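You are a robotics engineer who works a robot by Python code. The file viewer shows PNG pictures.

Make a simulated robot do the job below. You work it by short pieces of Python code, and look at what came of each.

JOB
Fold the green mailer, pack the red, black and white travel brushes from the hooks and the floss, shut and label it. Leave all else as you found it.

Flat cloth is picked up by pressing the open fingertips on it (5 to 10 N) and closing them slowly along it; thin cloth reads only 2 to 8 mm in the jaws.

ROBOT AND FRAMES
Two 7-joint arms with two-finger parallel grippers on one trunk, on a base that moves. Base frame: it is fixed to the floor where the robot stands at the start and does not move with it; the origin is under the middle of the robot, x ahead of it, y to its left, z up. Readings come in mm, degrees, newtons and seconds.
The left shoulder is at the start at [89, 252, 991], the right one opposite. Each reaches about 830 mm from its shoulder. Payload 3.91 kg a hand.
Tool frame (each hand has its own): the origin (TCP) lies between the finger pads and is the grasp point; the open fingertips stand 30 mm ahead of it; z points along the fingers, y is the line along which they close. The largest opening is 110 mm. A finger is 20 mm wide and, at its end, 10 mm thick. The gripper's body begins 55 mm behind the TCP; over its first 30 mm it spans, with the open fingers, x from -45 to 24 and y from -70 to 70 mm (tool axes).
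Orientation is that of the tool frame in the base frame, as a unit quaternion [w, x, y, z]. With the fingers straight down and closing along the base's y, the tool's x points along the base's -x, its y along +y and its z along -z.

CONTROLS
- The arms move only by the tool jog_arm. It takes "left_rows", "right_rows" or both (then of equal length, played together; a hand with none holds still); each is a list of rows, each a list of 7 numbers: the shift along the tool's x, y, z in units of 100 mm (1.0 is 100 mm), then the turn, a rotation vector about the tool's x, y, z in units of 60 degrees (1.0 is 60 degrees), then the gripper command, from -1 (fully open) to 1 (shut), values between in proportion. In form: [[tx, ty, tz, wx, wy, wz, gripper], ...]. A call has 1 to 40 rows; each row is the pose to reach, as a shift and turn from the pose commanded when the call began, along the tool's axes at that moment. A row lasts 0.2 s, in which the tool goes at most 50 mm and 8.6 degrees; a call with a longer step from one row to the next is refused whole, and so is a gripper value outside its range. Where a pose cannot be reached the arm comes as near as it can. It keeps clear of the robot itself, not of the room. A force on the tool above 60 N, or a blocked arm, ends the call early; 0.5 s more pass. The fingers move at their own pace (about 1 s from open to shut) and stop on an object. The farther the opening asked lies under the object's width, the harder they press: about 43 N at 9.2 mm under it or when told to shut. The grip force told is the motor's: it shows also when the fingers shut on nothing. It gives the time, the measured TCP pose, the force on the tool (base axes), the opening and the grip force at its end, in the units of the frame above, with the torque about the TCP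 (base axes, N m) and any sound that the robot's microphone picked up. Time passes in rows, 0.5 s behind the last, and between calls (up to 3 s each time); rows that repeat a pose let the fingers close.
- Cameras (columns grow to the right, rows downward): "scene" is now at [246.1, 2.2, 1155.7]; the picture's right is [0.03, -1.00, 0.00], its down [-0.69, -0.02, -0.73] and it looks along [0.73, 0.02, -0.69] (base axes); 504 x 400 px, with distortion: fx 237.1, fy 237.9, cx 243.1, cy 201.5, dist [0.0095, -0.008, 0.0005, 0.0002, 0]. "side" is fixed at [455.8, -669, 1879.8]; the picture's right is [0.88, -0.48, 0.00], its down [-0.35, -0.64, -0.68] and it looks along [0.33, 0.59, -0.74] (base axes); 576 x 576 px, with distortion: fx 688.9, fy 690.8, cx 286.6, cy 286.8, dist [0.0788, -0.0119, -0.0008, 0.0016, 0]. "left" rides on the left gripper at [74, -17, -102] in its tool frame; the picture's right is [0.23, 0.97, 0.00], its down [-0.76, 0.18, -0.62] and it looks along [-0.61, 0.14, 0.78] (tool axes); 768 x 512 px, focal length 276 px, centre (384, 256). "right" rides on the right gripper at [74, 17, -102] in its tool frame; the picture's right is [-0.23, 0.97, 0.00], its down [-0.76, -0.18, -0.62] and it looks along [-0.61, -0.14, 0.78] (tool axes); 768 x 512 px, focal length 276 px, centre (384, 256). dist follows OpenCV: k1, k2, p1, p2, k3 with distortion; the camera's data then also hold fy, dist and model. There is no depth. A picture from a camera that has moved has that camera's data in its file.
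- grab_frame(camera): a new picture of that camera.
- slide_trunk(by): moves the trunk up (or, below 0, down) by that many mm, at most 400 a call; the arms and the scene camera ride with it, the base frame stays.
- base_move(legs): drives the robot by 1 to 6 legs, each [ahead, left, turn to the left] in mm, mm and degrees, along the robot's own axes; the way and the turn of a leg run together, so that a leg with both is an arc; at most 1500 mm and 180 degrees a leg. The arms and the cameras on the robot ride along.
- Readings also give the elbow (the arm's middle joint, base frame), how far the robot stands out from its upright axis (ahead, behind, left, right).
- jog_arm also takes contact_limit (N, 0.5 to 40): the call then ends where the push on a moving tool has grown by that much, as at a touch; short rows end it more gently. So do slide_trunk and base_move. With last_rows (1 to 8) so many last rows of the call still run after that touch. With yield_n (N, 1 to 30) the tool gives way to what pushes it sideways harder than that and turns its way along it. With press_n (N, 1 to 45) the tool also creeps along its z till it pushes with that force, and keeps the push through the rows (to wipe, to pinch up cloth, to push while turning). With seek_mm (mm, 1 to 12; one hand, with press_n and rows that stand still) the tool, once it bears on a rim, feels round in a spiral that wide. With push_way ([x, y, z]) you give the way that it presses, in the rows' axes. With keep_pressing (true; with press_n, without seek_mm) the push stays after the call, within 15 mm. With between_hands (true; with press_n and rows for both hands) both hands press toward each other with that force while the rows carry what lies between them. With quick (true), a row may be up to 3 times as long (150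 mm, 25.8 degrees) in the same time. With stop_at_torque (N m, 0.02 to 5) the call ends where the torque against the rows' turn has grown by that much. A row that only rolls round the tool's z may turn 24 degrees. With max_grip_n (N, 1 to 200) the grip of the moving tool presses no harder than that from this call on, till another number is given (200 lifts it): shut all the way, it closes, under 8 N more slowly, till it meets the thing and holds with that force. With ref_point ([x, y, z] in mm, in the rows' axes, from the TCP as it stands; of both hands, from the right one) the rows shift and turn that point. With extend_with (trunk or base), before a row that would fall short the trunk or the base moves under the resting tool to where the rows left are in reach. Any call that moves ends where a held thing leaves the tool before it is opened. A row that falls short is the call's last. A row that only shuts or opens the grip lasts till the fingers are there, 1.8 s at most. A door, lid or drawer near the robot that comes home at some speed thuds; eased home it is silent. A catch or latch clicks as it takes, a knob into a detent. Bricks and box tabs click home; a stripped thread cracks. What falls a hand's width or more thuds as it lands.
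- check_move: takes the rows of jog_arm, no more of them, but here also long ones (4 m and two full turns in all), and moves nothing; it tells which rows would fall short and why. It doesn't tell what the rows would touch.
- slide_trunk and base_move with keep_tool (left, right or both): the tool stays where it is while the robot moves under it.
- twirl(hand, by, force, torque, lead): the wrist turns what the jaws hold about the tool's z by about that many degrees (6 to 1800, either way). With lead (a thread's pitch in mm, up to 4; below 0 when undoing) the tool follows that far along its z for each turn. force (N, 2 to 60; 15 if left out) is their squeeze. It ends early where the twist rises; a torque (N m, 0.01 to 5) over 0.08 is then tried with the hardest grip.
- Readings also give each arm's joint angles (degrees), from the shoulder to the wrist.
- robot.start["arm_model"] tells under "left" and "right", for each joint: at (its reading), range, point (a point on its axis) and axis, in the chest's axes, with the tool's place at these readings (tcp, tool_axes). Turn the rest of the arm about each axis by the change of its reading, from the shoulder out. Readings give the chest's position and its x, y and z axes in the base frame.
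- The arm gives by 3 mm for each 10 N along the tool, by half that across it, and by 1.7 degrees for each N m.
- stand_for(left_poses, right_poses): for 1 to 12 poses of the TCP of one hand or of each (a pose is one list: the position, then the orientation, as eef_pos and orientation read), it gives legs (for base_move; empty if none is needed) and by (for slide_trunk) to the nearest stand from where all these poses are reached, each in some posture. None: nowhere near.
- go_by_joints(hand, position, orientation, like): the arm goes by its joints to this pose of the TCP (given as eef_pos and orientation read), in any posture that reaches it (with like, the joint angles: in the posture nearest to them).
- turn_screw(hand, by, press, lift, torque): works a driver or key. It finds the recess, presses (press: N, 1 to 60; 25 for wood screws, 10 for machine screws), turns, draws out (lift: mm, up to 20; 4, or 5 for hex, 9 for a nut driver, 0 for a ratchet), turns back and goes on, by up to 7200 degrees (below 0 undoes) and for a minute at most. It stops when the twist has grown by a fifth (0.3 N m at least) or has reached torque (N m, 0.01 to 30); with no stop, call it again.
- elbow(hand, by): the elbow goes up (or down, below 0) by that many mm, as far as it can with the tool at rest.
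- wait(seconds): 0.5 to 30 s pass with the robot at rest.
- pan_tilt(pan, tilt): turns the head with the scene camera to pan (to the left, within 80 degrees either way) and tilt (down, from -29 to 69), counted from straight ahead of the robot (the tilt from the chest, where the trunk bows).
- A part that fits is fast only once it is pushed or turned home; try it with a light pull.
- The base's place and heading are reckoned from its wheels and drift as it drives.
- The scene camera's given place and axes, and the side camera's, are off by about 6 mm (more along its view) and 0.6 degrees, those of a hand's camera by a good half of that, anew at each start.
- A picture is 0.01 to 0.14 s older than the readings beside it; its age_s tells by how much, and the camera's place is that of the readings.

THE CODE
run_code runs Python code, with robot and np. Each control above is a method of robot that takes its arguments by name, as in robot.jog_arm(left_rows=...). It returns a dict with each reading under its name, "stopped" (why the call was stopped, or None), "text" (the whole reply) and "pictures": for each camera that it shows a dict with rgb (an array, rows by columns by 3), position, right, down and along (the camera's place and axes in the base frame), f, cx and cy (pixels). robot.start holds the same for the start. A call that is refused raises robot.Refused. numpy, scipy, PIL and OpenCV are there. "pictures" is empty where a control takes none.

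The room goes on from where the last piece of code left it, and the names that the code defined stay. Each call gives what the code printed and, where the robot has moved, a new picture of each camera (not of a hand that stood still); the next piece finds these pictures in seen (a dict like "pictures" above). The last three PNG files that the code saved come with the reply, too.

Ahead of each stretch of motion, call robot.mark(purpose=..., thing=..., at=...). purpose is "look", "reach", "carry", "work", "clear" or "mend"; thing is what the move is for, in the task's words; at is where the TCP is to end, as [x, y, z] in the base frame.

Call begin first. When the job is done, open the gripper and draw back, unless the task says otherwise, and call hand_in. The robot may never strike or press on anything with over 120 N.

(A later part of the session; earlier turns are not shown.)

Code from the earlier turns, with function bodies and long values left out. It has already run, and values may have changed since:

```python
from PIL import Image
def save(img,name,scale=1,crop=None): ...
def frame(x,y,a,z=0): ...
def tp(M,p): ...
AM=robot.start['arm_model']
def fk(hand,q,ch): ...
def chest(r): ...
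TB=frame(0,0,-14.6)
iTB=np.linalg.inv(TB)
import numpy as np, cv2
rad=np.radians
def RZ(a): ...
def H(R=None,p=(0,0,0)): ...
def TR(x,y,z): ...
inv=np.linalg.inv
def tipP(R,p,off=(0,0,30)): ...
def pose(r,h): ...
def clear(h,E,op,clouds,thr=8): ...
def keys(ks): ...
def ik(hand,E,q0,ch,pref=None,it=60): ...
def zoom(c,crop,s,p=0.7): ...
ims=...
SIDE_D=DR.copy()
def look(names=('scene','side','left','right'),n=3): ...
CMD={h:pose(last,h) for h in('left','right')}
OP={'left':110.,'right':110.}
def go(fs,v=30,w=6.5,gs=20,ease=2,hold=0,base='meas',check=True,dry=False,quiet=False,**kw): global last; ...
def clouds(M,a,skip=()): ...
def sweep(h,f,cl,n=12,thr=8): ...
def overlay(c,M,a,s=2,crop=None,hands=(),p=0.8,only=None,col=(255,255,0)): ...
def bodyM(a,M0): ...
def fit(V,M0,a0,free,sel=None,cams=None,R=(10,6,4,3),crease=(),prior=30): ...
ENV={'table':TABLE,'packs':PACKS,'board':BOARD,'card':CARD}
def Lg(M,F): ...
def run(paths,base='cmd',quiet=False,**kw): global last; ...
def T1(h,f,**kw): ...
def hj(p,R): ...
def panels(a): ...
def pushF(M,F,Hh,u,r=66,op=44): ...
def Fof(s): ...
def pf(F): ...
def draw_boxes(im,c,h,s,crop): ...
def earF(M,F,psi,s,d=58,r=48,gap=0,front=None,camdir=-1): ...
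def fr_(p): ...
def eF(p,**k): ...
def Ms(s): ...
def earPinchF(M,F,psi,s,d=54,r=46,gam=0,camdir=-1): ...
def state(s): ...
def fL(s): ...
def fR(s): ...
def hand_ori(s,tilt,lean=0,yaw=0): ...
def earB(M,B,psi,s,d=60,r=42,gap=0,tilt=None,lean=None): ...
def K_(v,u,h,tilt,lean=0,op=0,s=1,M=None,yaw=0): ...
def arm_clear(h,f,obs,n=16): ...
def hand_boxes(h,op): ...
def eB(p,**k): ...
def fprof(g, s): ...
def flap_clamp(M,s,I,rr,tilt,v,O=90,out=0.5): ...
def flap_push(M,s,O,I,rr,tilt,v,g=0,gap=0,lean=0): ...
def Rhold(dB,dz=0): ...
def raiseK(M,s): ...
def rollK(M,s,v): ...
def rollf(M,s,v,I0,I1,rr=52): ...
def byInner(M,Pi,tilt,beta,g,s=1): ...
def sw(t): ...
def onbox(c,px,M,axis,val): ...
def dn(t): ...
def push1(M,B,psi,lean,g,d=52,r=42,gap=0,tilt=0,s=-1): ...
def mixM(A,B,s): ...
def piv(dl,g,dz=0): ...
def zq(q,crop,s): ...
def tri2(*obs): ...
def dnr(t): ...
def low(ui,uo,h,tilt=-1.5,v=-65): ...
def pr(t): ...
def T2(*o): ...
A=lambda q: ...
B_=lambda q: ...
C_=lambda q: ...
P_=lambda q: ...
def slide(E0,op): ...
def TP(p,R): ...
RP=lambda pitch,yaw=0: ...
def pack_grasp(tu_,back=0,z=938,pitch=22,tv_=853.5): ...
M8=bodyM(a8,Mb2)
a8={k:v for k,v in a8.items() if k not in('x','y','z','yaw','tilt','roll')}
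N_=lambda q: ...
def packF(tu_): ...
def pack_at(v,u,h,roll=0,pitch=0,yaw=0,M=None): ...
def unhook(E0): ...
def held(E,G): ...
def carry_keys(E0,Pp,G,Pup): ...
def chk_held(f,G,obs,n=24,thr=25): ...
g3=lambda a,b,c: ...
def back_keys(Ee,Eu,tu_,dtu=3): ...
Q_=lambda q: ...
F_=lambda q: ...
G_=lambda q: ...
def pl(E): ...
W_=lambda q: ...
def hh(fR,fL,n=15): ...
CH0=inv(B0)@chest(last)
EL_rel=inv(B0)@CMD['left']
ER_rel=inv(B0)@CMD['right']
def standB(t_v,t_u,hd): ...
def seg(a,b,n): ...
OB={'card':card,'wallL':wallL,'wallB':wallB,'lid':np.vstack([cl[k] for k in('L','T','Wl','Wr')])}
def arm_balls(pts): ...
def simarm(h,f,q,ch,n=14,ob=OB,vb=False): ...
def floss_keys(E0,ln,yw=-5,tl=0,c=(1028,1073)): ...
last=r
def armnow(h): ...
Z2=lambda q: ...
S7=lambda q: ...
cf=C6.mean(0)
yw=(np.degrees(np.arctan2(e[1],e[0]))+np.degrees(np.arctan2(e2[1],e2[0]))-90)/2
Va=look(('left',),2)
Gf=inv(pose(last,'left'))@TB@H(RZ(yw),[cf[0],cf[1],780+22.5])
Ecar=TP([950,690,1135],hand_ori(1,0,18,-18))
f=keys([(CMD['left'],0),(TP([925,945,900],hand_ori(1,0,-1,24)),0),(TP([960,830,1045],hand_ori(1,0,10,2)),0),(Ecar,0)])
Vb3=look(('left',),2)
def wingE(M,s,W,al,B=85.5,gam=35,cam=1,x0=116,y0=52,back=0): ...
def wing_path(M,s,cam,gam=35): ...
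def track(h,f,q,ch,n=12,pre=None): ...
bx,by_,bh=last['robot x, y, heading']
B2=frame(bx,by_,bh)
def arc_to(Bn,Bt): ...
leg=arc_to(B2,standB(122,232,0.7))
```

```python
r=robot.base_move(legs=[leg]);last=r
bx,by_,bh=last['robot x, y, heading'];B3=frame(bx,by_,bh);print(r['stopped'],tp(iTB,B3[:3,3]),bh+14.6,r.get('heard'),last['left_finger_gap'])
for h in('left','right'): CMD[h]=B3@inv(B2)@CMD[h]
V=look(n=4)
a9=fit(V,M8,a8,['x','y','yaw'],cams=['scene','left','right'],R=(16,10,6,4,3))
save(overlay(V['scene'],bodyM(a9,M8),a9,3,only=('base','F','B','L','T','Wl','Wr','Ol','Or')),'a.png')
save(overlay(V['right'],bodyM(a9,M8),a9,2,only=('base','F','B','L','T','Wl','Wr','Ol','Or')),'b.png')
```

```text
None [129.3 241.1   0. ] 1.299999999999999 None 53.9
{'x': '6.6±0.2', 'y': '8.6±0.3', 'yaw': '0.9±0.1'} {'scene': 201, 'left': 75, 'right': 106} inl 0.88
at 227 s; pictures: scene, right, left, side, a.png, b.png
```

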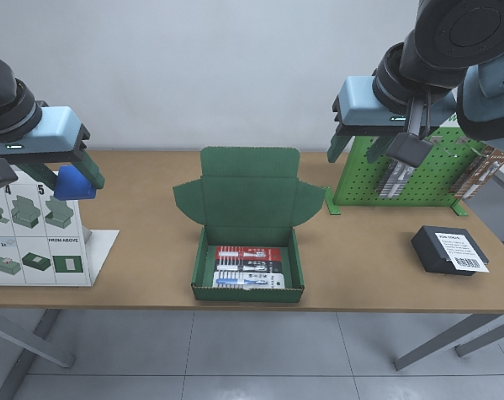

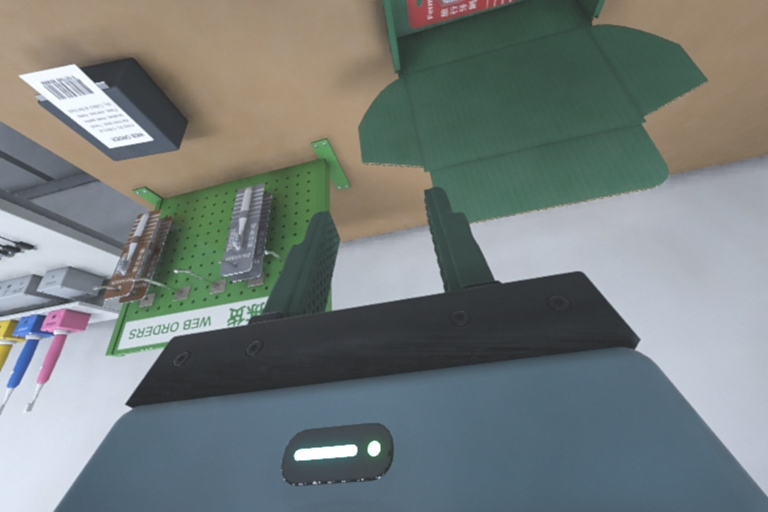

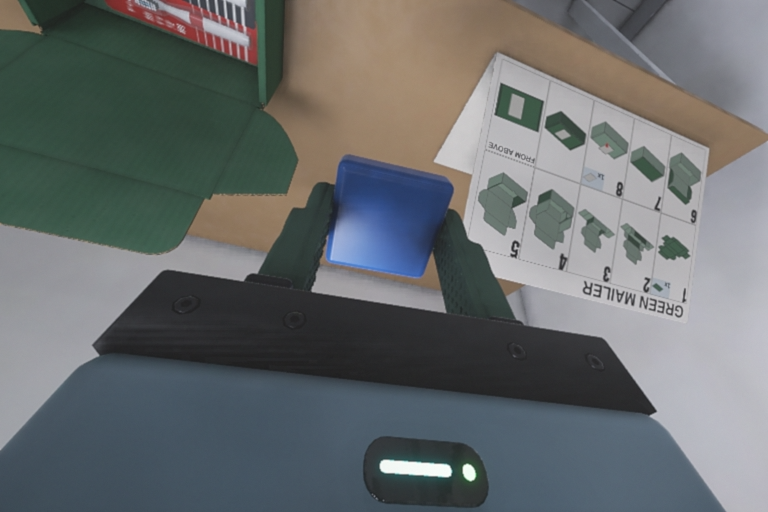

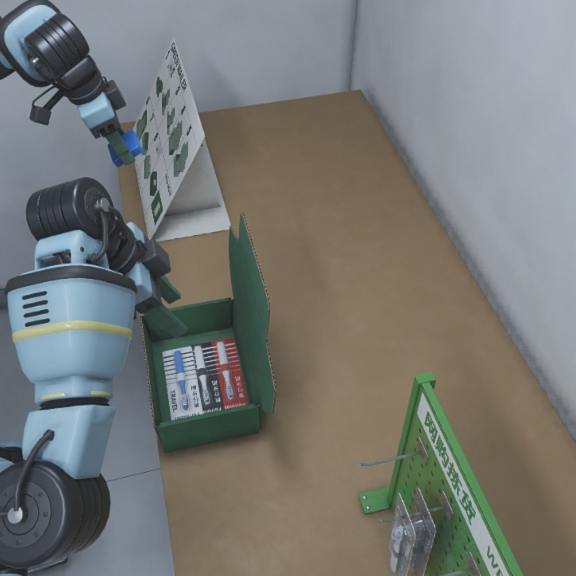

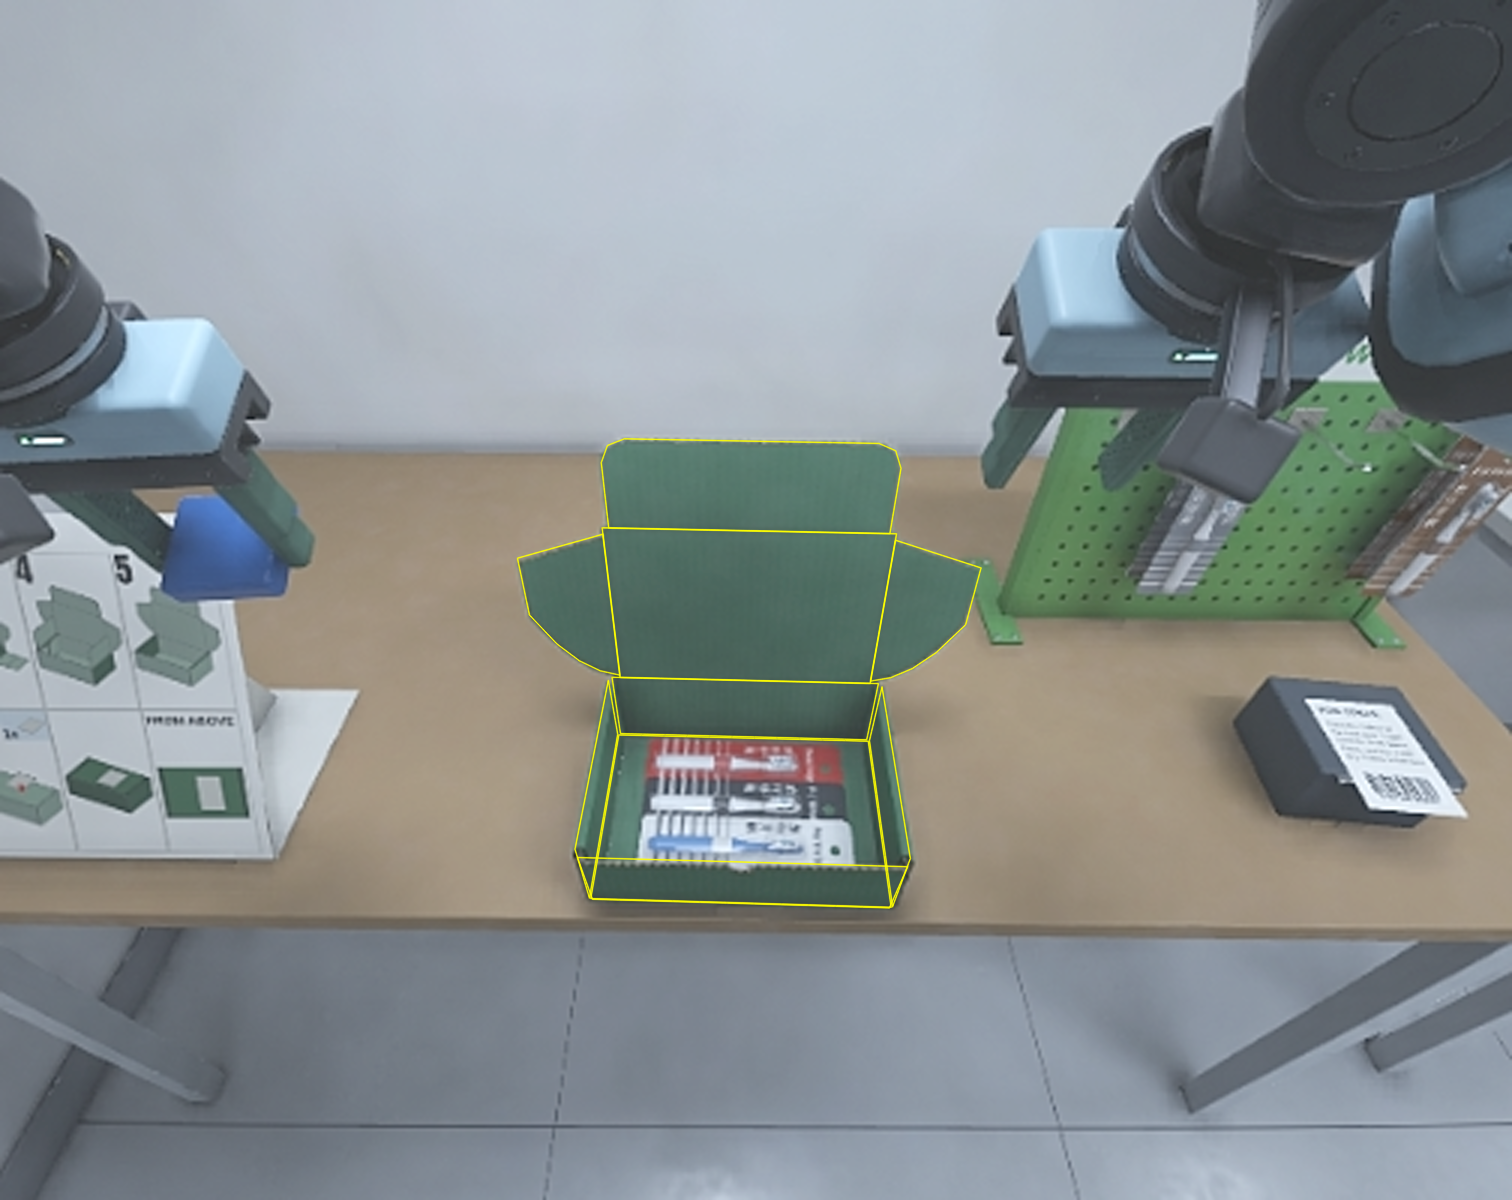

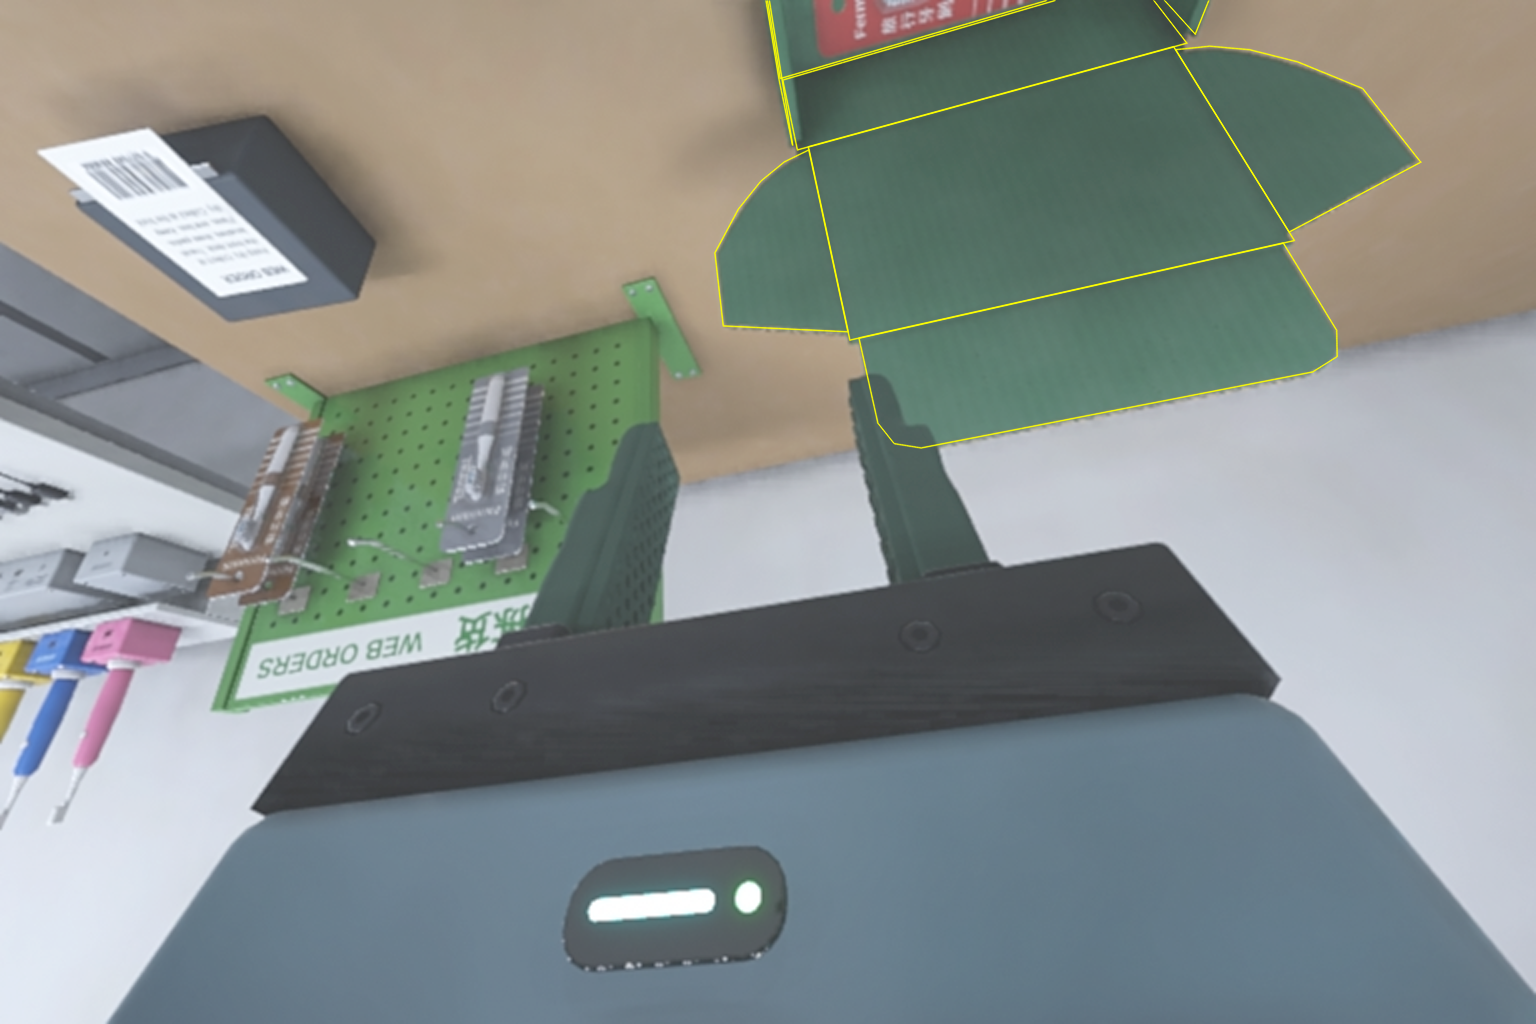

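```python
import inspect
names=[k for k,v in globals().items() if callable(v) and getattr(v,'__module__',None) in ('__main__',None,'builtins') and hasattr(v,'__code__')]
print(names)
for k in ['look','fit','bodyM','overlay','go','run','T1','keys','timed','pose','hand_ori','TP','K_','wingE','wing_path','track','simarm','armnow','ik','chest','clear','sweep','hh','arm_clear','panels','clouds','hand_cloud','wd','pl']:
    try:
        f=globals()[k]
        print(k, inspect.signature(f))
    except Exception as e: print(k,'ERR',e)
```

```text
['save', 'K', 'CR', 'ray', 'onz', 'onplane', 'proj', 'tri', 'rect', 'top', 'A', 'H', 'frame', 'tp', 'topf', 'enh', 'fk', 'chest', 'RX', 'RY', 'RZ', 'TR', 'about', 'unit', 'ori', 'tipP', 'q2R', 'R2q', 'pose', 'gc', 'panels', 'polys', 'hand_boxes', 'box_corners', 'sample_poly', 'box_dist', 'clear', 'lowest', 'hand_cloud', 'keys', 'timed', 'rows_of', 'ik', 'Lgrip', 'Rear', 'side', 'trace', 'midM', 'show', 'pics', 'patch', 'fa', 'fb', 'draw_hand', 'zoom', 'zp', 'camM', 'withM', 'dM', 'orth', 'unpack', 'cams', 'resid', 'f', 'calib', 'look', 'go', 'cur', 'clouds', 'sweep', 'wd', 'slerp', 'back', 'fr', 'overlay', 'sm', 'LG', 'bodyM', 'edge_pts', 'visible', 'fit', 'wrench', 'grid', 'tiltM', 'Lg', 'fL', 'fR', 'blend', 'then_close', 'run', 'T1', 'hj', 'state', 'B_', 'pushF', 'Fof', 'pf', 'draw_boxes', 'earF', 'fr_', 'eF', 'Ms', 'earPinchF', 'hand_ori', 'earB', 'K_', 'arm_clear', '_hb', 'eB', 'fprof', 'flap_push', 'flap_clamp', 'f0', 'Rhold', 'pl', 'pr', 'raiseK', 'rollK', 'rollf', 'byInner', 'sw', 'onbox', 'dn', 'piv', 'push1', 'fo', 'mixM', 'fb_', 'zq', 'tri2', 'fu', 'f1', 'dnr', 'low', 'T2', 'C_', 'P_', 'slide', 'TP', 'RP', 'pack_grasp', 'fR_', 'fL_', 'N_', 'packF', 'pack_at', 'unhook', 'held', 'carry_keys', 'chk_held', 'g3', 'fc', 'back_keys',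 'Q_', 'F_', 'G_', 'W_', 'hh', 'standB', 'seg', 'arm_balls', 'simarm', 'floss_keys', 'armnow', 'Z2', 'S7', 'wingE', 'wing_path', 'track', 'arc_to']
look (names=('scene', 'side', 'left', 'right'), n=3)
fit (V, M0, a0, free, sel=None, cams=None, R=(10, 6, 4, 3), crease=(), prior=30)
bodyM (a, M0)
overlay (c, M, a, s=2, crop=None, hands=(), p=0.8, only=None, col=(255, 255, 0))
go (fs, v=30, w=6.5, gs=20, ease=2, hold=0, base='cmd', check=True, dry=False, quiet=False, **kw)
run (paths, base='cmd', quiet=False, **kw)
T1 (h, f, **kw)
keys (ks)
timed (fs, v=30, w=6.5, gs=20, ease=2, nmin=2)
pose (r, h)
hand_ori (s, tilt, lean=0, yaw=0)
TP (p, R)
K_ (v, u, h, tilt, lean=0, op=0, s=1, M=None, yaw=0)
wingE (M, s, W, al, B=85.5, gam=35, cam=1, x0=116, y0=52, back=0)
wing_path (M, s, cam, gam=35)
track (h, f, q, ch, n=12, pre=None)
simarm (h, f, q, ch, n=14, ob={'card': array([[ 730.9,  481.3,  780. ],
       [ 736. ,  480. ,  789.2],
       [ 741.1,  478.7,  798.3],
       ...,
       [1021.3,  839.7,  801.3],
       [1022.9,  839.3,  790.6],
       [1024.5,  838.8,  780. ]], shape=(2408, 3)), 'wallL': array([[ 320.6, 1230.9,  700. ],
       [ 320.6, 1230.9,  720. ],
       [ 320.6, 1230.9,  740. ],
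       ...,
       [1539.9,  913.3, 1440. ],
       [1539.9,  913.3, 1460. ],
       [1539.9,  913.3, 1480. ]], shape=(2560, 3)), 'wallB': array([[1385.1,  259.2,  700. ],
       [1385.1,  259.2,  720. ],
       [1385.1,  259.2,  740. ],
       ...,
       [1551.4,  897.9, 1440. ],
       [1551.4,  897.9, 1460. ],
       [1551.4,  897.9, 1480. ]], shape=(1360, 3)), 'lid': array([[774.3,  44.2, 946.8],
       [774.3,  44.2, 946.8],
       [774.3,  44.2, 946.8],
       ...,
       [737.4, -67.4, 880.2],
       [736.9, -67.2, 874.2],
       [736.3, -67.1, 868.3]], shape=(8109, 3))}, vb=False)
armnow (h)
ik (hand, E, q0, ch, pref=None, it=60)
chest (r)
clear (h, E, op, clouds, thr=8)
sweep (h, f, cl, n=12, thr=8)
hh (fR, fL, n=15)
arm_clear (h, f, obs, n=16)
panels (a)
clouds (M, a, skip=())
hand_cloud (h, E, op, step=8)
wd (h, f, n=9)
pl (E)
at 227 s; pictures: none, as the robot has not moved
```

```python
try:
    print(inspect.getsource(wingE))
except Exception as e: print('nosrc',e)
V=look()
print(V.keys(), {k:list(V[k].keys()) for k in V}.get('scene'))
print(np.round(M9,3)); print(a8); print(np.round(iTB@M9,2))
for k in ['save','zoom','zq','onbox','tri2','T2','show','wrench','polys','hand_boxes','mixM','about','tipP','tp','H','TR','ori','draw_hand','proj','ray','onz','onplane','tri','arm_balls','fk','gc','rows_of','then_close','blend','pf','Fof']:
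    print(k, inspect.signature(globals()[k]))
print(last.keys())
from PIL import Image
ims=[overlay(V[c],M9,a8,s=2) for c in ['scene','side']]
print(type(ims[0]))
```

```text
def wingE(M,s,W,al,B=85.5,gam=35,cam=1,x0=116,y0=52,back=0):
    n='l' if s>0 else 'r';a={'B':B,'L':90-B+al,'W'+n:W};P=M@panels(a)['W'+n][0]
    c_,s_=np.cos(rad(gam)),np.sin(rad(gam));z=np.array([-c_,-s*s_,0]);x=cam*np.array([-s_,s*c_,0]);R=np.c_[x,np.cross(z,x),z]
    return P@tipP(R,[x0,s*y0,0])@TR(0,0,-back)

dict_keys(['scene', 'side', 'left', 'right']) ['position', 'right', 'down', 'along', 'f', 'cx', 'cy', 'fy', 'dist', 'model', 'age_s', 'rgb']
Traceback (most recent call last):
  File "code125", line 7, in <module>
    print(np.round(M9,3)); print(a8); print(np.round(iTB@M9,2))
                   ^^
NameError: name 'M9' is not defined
at 227 s; pictures: none, as the robot has not moved
```

```python
V=look()
a9b=fit(V,M8,a9,['x','y','yaw','B','L','F'],cams=['scene','left','right'])
M9=bodyM(a9b,M8);D9=M9@inv(M8)
SIDE_D0=SIDE_D.copy();SIDE_D=D9@SIDE_D
TB0=TB.copy();TB=D9@TB;iTB=inv(TB);tv,tu=TB[:3,0],TB[:3,1]
ENV={k:tp(D9,X) for k,X in ENV.items()};OB={k:tp(D9,X) for k,X in OB.items()}
A9={k:v for k,v in a9b.items() if k not in('x','y','yaw')}
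V=look()
print(np.round(iTB@M9,2),A9, list(ENV), list(OB))
Image.fromarray(overlay(V['scene'],M9,A9,s=2)).save('a.png')
Image.fromarray(overlay(V['side'],M9,A9,s=2)).save('b.png')
Image.fromarray(np.vstack([overlay(V['left'],M9,A9,s=1),overlay(V['right'],M9,A9,s=1)])).save('c.png')
print(last['text'])
```

```text
{'x': '5.0±0.4', 'y': '8.7±0.3', 'yaw': '0.9±0.1', 'B': '85.7±0.4', 'L': '-1.1±0.5', 'F': '85.7±0.4'} {'scene': 209, 'left': 74, 'right': 108} inl 0.89
[[  1.    0.    0.  641.7]
 [ -0.    1.    0.  238.6]
 [ -0.   -0.    1.  780.9]
 [  0.    0.    0.    1. ]] {'F': np.float64(85.65073622550418), 'B': np.float64(85.67122821110004), 'Fel': 90, 'Fer': 90, 'Bel': 90, 'Ber': 90, 'Ol': 90, 'Or': 90, 'Il': 180, 'Ir': 180, 'L': np.float64(-1.0948268017192366)} ['table', 'packs', 'board', 'card', 'printer'] ['card', 'wallL', 'wallB', 'lid']
time: 226.9
left_eef_pos: [687.6, 356.2, 1162.8]
left_orientation: [0.155, 0.064, 0.986, -0.009]
left_wrist_force: [-0.2, 1.1, -1.2]
left_torque: [-0.02, -0.02, 0.02]
left_finger_gap: 53.9
left_finger_force: 25.5
left_joint angles: [115.8, 55.4, -67.8, 118.9, -91.6, 105.4, -112.5]
left_elbow: [556.2, 638.1, 1223.0]
right_eef_pos: [617.5, -68.3, 1194.7]
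right_orientation: [0.217, 0.116, 0.969, -0.026]
right_wrist_force: [0.7, -0.1, -0.2]
right_torque: [0.01, 0.0, 0.02]
right_finger_gap: 50.4
right_finger_force: 0.2
right_joint angles: [111.8, 35.0, -59.0, 112.9, 77.4, -112.3, 70.4]
right_elbow: [413.3, -285.2, 1213.2]
trunk travel left (down, up): [-450.0, 64.0]
robot x, y, heading: [185.9, 200.7, -13.3]
stands out: [503.0, 280.0, 583.0, 497.0]
chest position: [214.6, 193.4, 1199.6]
chest axes: [[0.9112, -0.2157, -0.351], [0.2304, 0.9731, 0.0001], [0.3416, -0.081, 0.9364]]
head pan, tilt: [1.5, 43.3]
at 227 s; pictures: a.png, b.png, c.png
```

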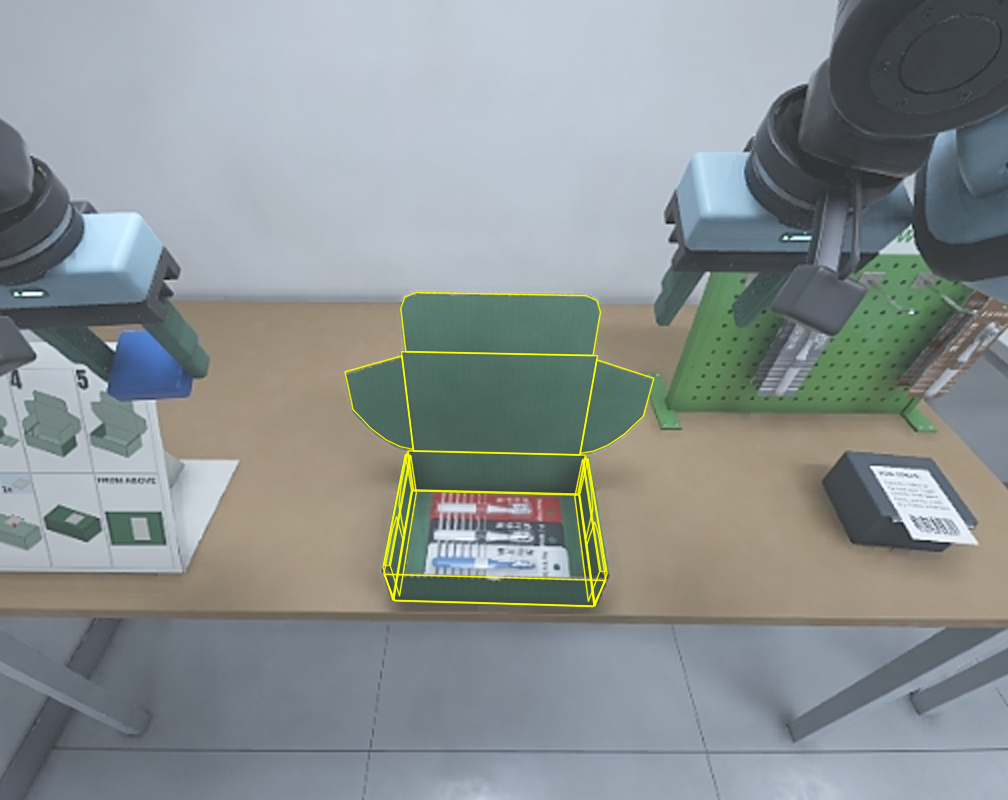

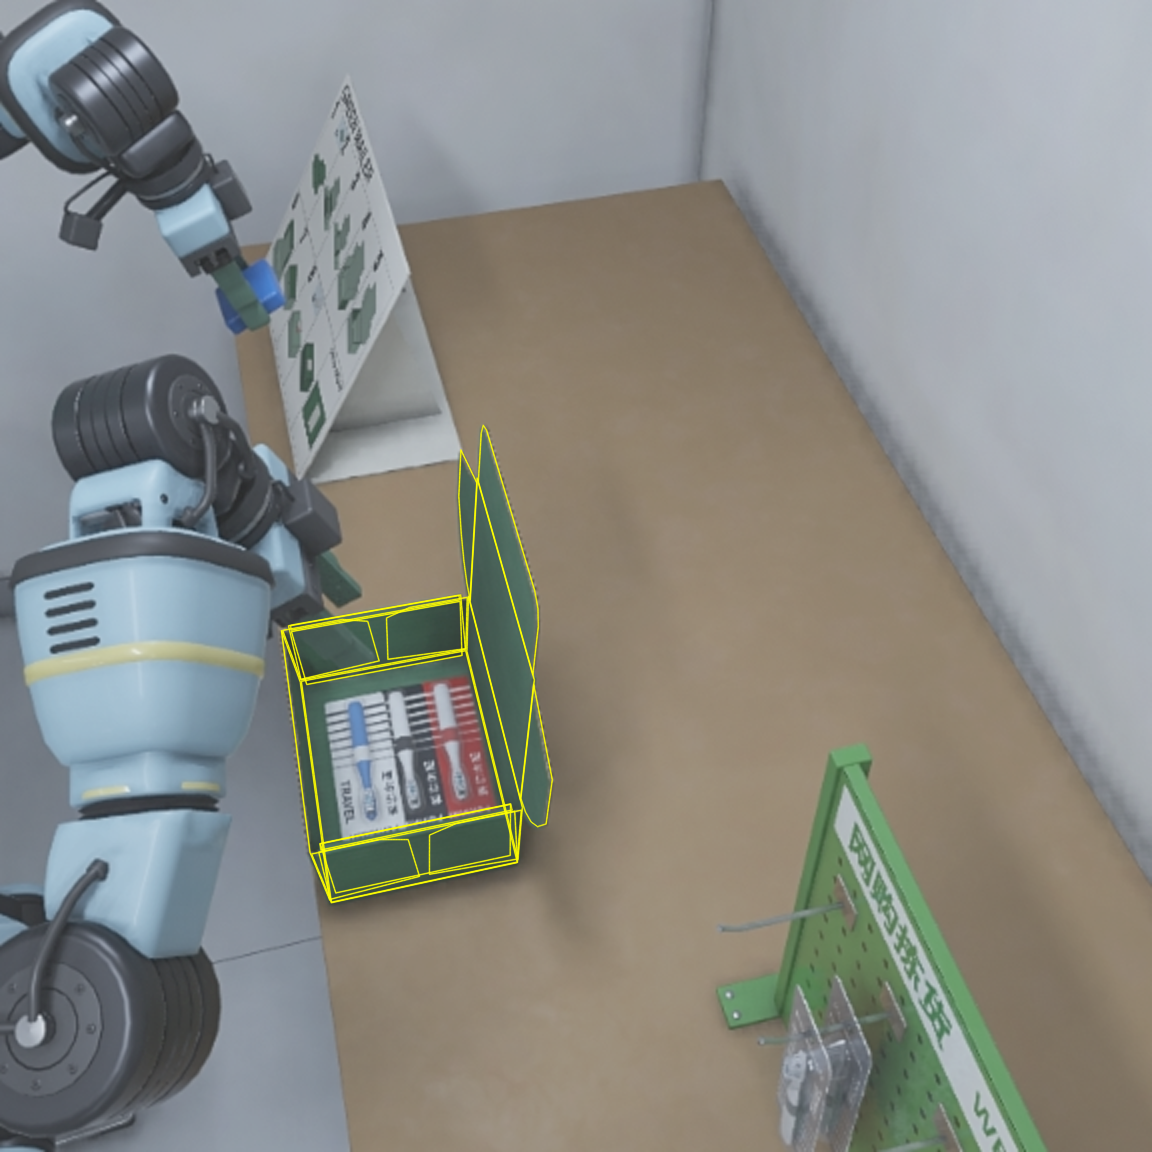

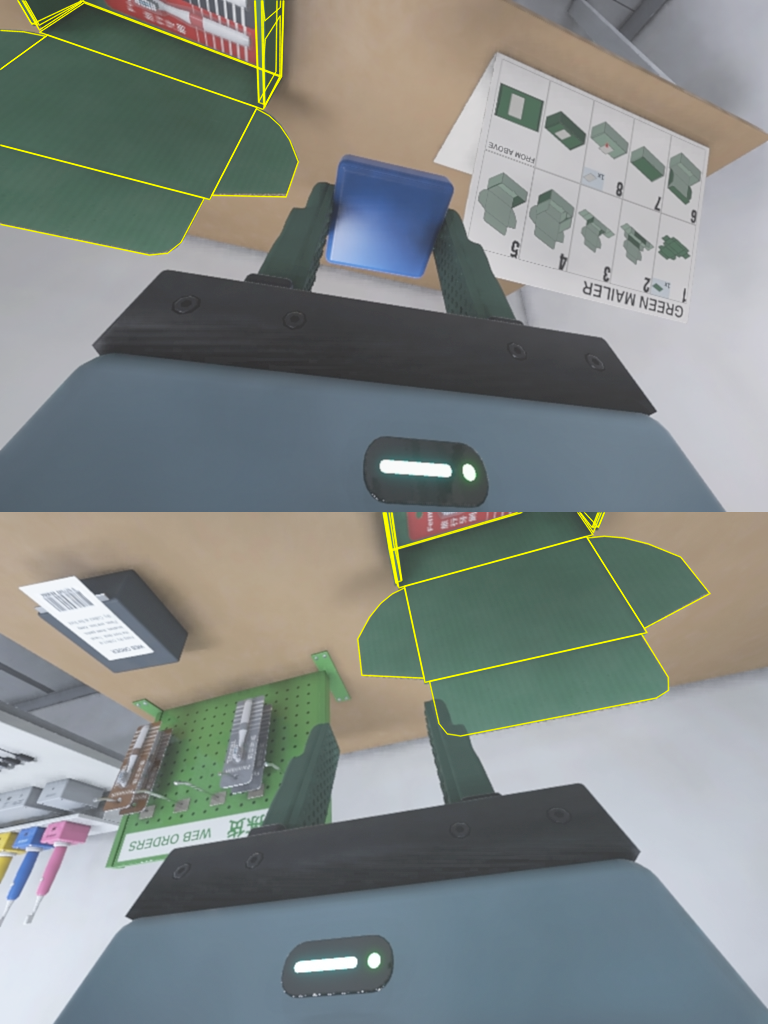

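```python
ch=chest(last);SH={h:fk(h,last[h+'_joint angles'],ch)[1][1] for h in('left','right')}
print({h:tp(inv(M9),SH[h]).round(0) for h in SH}, np.array(AM['left']['range']).tolist(), np.array(AM['right']['range']).tolist())
EL_,ER_=pose(last,'left'),pose(last,'right')
print(np.round(inv(M9)@EL_,2),np.round(inv(M9)@ER_,2),np.round(inv(M9)@EL_@Gf,2))
print('CMD diff',[np.round((inv(CMD[h])@pose(last,h))[:3,3],1) for h in CMD],OP)
Fn=inv(M9)@EL_@Gf
def Efl(v,u,h,yaw=0): return M9@H(RZ(yaw),[v,u,h])@inv(Gf)
fpl=keys([(EL_,0),(Efl(-22,60,190),0),(Efl(-16,15,110),0),(Efl(-16,12,26),0)])
CL=clouds(M9,A9)
sweep('left',fpl,CL,n=14,thr=25)
print(simarm('left',fpl,last['left_joint angles'],ch,ob={**OB,'lid':np.vstack([CL[k] for k in('L','T','Wl','Wr')])}))
qL=simarm('left',fpl,last['left_joint angles'],ch)[1]
for cam in(1,-1):
    print('L cam',cam)
    for o in track('left',wing_path(M9,1,cam),qL,ch,n=6,pre=fpl(1)[0]): print('  ',o)
print('L flipped')
for o in track('left',wing_path(M9,1,1),[97,30,-68,57,106,-85,-63],ch,n=6): print('  ',o)
print('R')
for o in track('right',wing_path(M9,-1,1),last['right_joint angles'],ch,n=6,pre=ER_): print('  ',o)
```

```text
{'left': array([-473.,  250.,  412.]), 'right': array([-466., -254.,  411.])} [[-66.0, 170.0], [-23.0, 147.0], [-147.0, 147.0], [2.0, 144.0], [-164.0, 164.0], [-115.0, 115.0], [-172.0, 172.0]] [[-66.0, 170.0], [-23.0, 147.0], [-147.0, 147.0], [2.0, 144.0], [-164.0, 164.0], [-115.0, 115.0], [-172.0, 172.0]]
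[[ -0.9  -0.1   0.3 -68.8]
 [ -0.1   1.    0.  271.1]
 [ -0.3   0.   -0.9 382.1]
 [  0.    0.    0.    1. ]] [[  -0.9   -0.     0.4  -33.3]
 [  -0.     1.     0.  -157.7]
 [  -0.4    0.    -0.9  413.7]
 [   0.     0.     0.     1. ]] [[  0.9  -0.1  -0.4 -57.5]
 [  0.1   1.   -0.1 272. ]
 [  0.4   0.    0.9 352. ]
 [  0.    0.    0.    1. ]]
CMD diff [array([-3.1,  4.7,  1.8]), array([ 0.4, -0.2, -0.3])] {'left': 0.0, 'right': 50.00000000000001}
({'card': (221, 1.0), 'wallL': (452, 0.0), 'wallB': (638, 0.46), 'lid': (42, 1.0)}, [99.0, 7.0, -102.0, 69.0, -90.0, 76.0, -118.0], np.float64(0.0), [497.0, 504.0, 1119.0])
L cam 1
   ([90, 25, -50, 56, -89, 94, -172], np.float64(0.1), np.float64(71.1), [469.0, 615.0, 1104.0])
   ([90, 42, -64, 91, -94, 70, -172], np.float64(0.0), np.float64(24.1), [422.0, 698.0, 1111.0])
   ([92, 43, -71, 110, -120, 71, -144], np.float64(0.0), np.float64(0.0), [421.0, 702.0, 1118.0])
   ([90, 34, -80, 121, -150, 92, -97], np.float64(0.0), np.float64(0.0), [448.0, 654.0, 1097.0])
   ([120, 20, -134, 128, -164, 91, -47], np.float64(10.0), np.float64(3.0), [490.0, 586.0, 1226.0])
   ([116, -7, -147, 120, -164, 111, -14], np.float64(54.2), np.float64(9.9), [500.0, 437.0, 1201.0])
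L cam -1
   ([105, 31, -85, 56, -61, 79, -67], np.float64(0.0), np.float64(0.0), [471.0, 638.0, 1166.0])
   ([110, 45, -93, 91, -79, 54, -17], np.float64(0.0), np.float64(0.0), [425.0, 709.0, 1187.0])
   ([116, 44, -101, 110, -113, 55, 45], np.float64(0.0), np.float64(0.0), [428.0, 706.0, 1210.0])
   ([110, 33, -102, 121, -142, 82, 97], np.float64(0.0), np.float64(0.0), [464.0, 652.0, 1184.0])
   ([123, 16, -137, 128, -164, 90, 138], np.float64(3.7), np.float64(1.1), [492.0, 569.0, 1243.0])
   ([115, -5, -147, 120, -164, 112, 163], np.float64(40.9), np.float64(8.9), [502.0, 448.0, 1195.0])
L flipped
   ([98, 29, -68, 56, 106, -86, -64], np.float64(0.0), np.float64(0.0), [470.0, 631.0, 1136.0])
   ([95, 44, -72, 92, 90, -65, -16], np.float64(0.0), np.float64(0.0), [423.0, 704.0, 1133.0])
   ([97, 44, -78, 110, 62, -68, 38], np.float64(0.0), np.float64(0.0), [423.0, 705.0, 1137.0])
   ([92, 34, -82, 121, 31, -91, 84], np.float64(0.0), np.float64(0.0), [449.0, 654.0, 1103.0])
   ([83, 35, -95, 128, -5, -94, 95], np.float64(0.0), np.float64(0.0), [427.0, 660.0, 1058.0])
   ([74, 32, -106, 119, -39, -96, 105], np.float64(0.0), np.float64(0.0), [402.0, 648.0, 1008.0])
R
   ([97, 32, -68, 60, 106, -85, -63], np.float64(0.0), np.float64(0.0), [467.0, -161.0, 1134.0])
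   ([95, 46, -72, 93, 90, -65, -14], np.float64(0.0), np.float64(0.0), [420.0, -229.0, 1134.0])
   ([97, 46, -78, 112, 61, -68, 40], np.float64(0.0), np.float64(0.0), [422.0, -228.0, 1138.0])
   ([92, 35, -82, 122, 30, -92, 85], np.float64(0.0), np.float64(0.0), [451.0, -175.0, 1103.0])
   ([83, 36, -95, 129, -5, -95, 96], np.float64(0.0), np.float64(0.0), [430.0, -179.0, 1059.0])
   ([73, 33, -106, 119, -40, -97, 105], np.float64(0.0), np.float64(0.0), [405.0, -167.0, 1007.0])
at 227 s; pictures: none, as the robot has not moved
```

```python
CMD['left']=pose(last,'left');CMD['right']=pose(last,'right')
al0=A9['B']+A9['L']-90;B0=A9['B']
ERp=wingE(M9,-1,0,al0,B=B0,back=55)
ERm=mixM(ER_,ERp,.55);ERm=H(ERm[:3,:3],tp(M9,[45,-215,365]))
fRp=keys([(ER_,50),(ERm,42),(ERp,36)])
allc={**CL,**ENV}
print('R');sweep('right',fRp,allc,n=16,thr=40)
print('R wing');sweep('right',wing_path(M9,-1,1),ENV,n=12,thr=40)
print('hh',hh(fRp,fpl))
print(simarm('right',fRp,last['right_joint angles'],ch,ob={**ENV,'lid':np.vstack([CL[k] for k in('L','T','Wl','Wr')])}))
p=go({'left':fpl,'right':fRp},v=24,w=6,dry=True)
print([np.round(tp(inv(M9),(e@Gf)[:3,3])).tolist() for e,o in p['left']])
```

```text
R
1.0 [('f+', 'Wr', 33.9), ('f-', 'Wr', 33.9)]
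R wing
hh [305, 291, 275, 261, 249, 238, 221, 204, 189, 176, 164, 160, 166, 167, 169]
({'table': (322, 1.0), 'packs': (103, 1.0), 'board': (93, 1.0), 'card': (636, 0.0), 'printer': (277, 1.0), 'lid': (190, 1.0)}, [102.0, 33.0, -68.0, 56.0, 108.0, -91.0, -64.0], np.float64(0.0), [468.0, -167.0, 1160.0])
21 rows; every row is in reach
[[-56.0, 265.0, 349.0], [-54.0, 250.0, 343.0], [-51.0, 229.0, 332.0], [-47.0, 209.0, 321.0], [-44.0, 189.0, 308.0], [-41.0, 169.0, 295.0], [-38.0, 151.0, 281.0], [-35.0, 133.0, 266.0], [-32.0, 115.0, 251.0], [-29.0, 99.0, 234.0], [-26.0, 83.0, 217.0], [-24.0, 67.0, 199.0], [-21.0, 53.0, 181.0], [-18.0, 38.0, 162.0], [-17.0, 26.0, 142.0], [-16.0, 17.0, 120.0], [-16.0, 14.0, 97.0], [-16.0, 13.0, 73.0], [-16.0, 12.0, 50.0], [-16.0, 12.0, 34.0], [-16.0, 12.0, 26.0]]
at 227 s; pictures: scene, side
```

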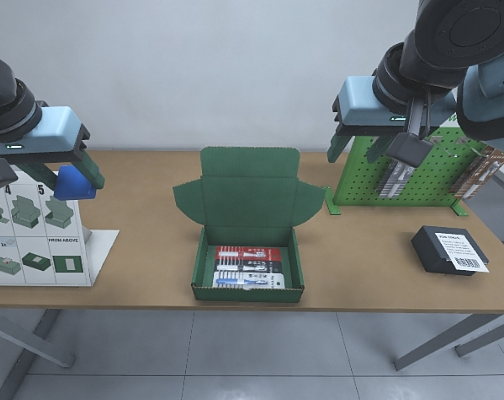

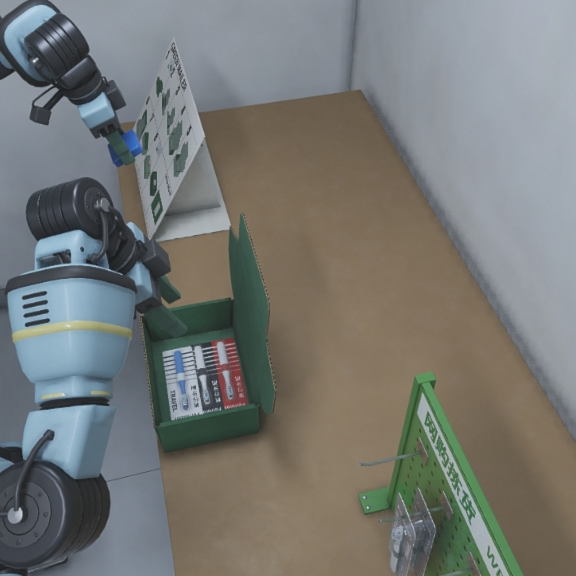

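```python
fpl=keys([(EL_,0),(Efl(-22,60,190),0),(Efl(-16,22,110),0),(Efl(-16,20,30),0)])
robot.mark(purpose='carry',thing='floss',at=Efl(-16,20,20)[:3,3].tolist())
r=go({'left':fpl,'right':fRp},v=24,w=6)
V=look()
print(np.round(inv(M9)@pose(last,'left')@Gf,2))
Image.fromarray(overlay(V['left'],M9,A9,s=1.5,hands=('left',))).save('a.png')
Image.fromarray(overlay(V['right'],M9,A9,s=1.5,hands=('right',))).save('b.png')
Image.fromarray(overlay(V['scene'],None,A9,s=4,crop=(150,130,350,320))).save('c.png')
```

```text
left 21 rows; off target (tool) [-1.5  0.2 -0.2] [-0.  -0.3 -0.2] q [  93.    9.  -92.   71.  -99.   83. -118.]
right 21 rows; off target (tool) [ 0.4  0.9 -1. ] [-0.   0.2 -0.1] q [ 98.  31. -58.  56. 101. -95. -63.]
   time: 231.5
   left_eef_pos: [681.5, 99.5, 843.0]
   left_orientation: [-0.059, 0.119, 0.991, 0.004]
   left_wrist_force: [-0.1, 0.9, -0.8]
   left_torque: [-0.03, -0.02, 0.04]
   left_finger_gap: 53.9
   left_finger_force: 25.8
   right_eef_pos: [739.6, -162.2, 1050.7]
   right_orientation: [0.208, -0.576, 0.76, 0.219]
   right_wrist_force: [0.0, -0.3, 0.6]
   right_torque: [0.03, -0.02, -0.01]
   right_finger_gap: 36.6
   right_finger_force: 0.0
[[  1.   -0.   -0.  -14.3]
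 [  0.    1.   -0.   20.3]
 [  0.    0.    1.   30. ]
 [  0.    0.    0.    1. ]]
at 232 s; pictures: scene, right, left, side, a.png, b.png, c.png
```

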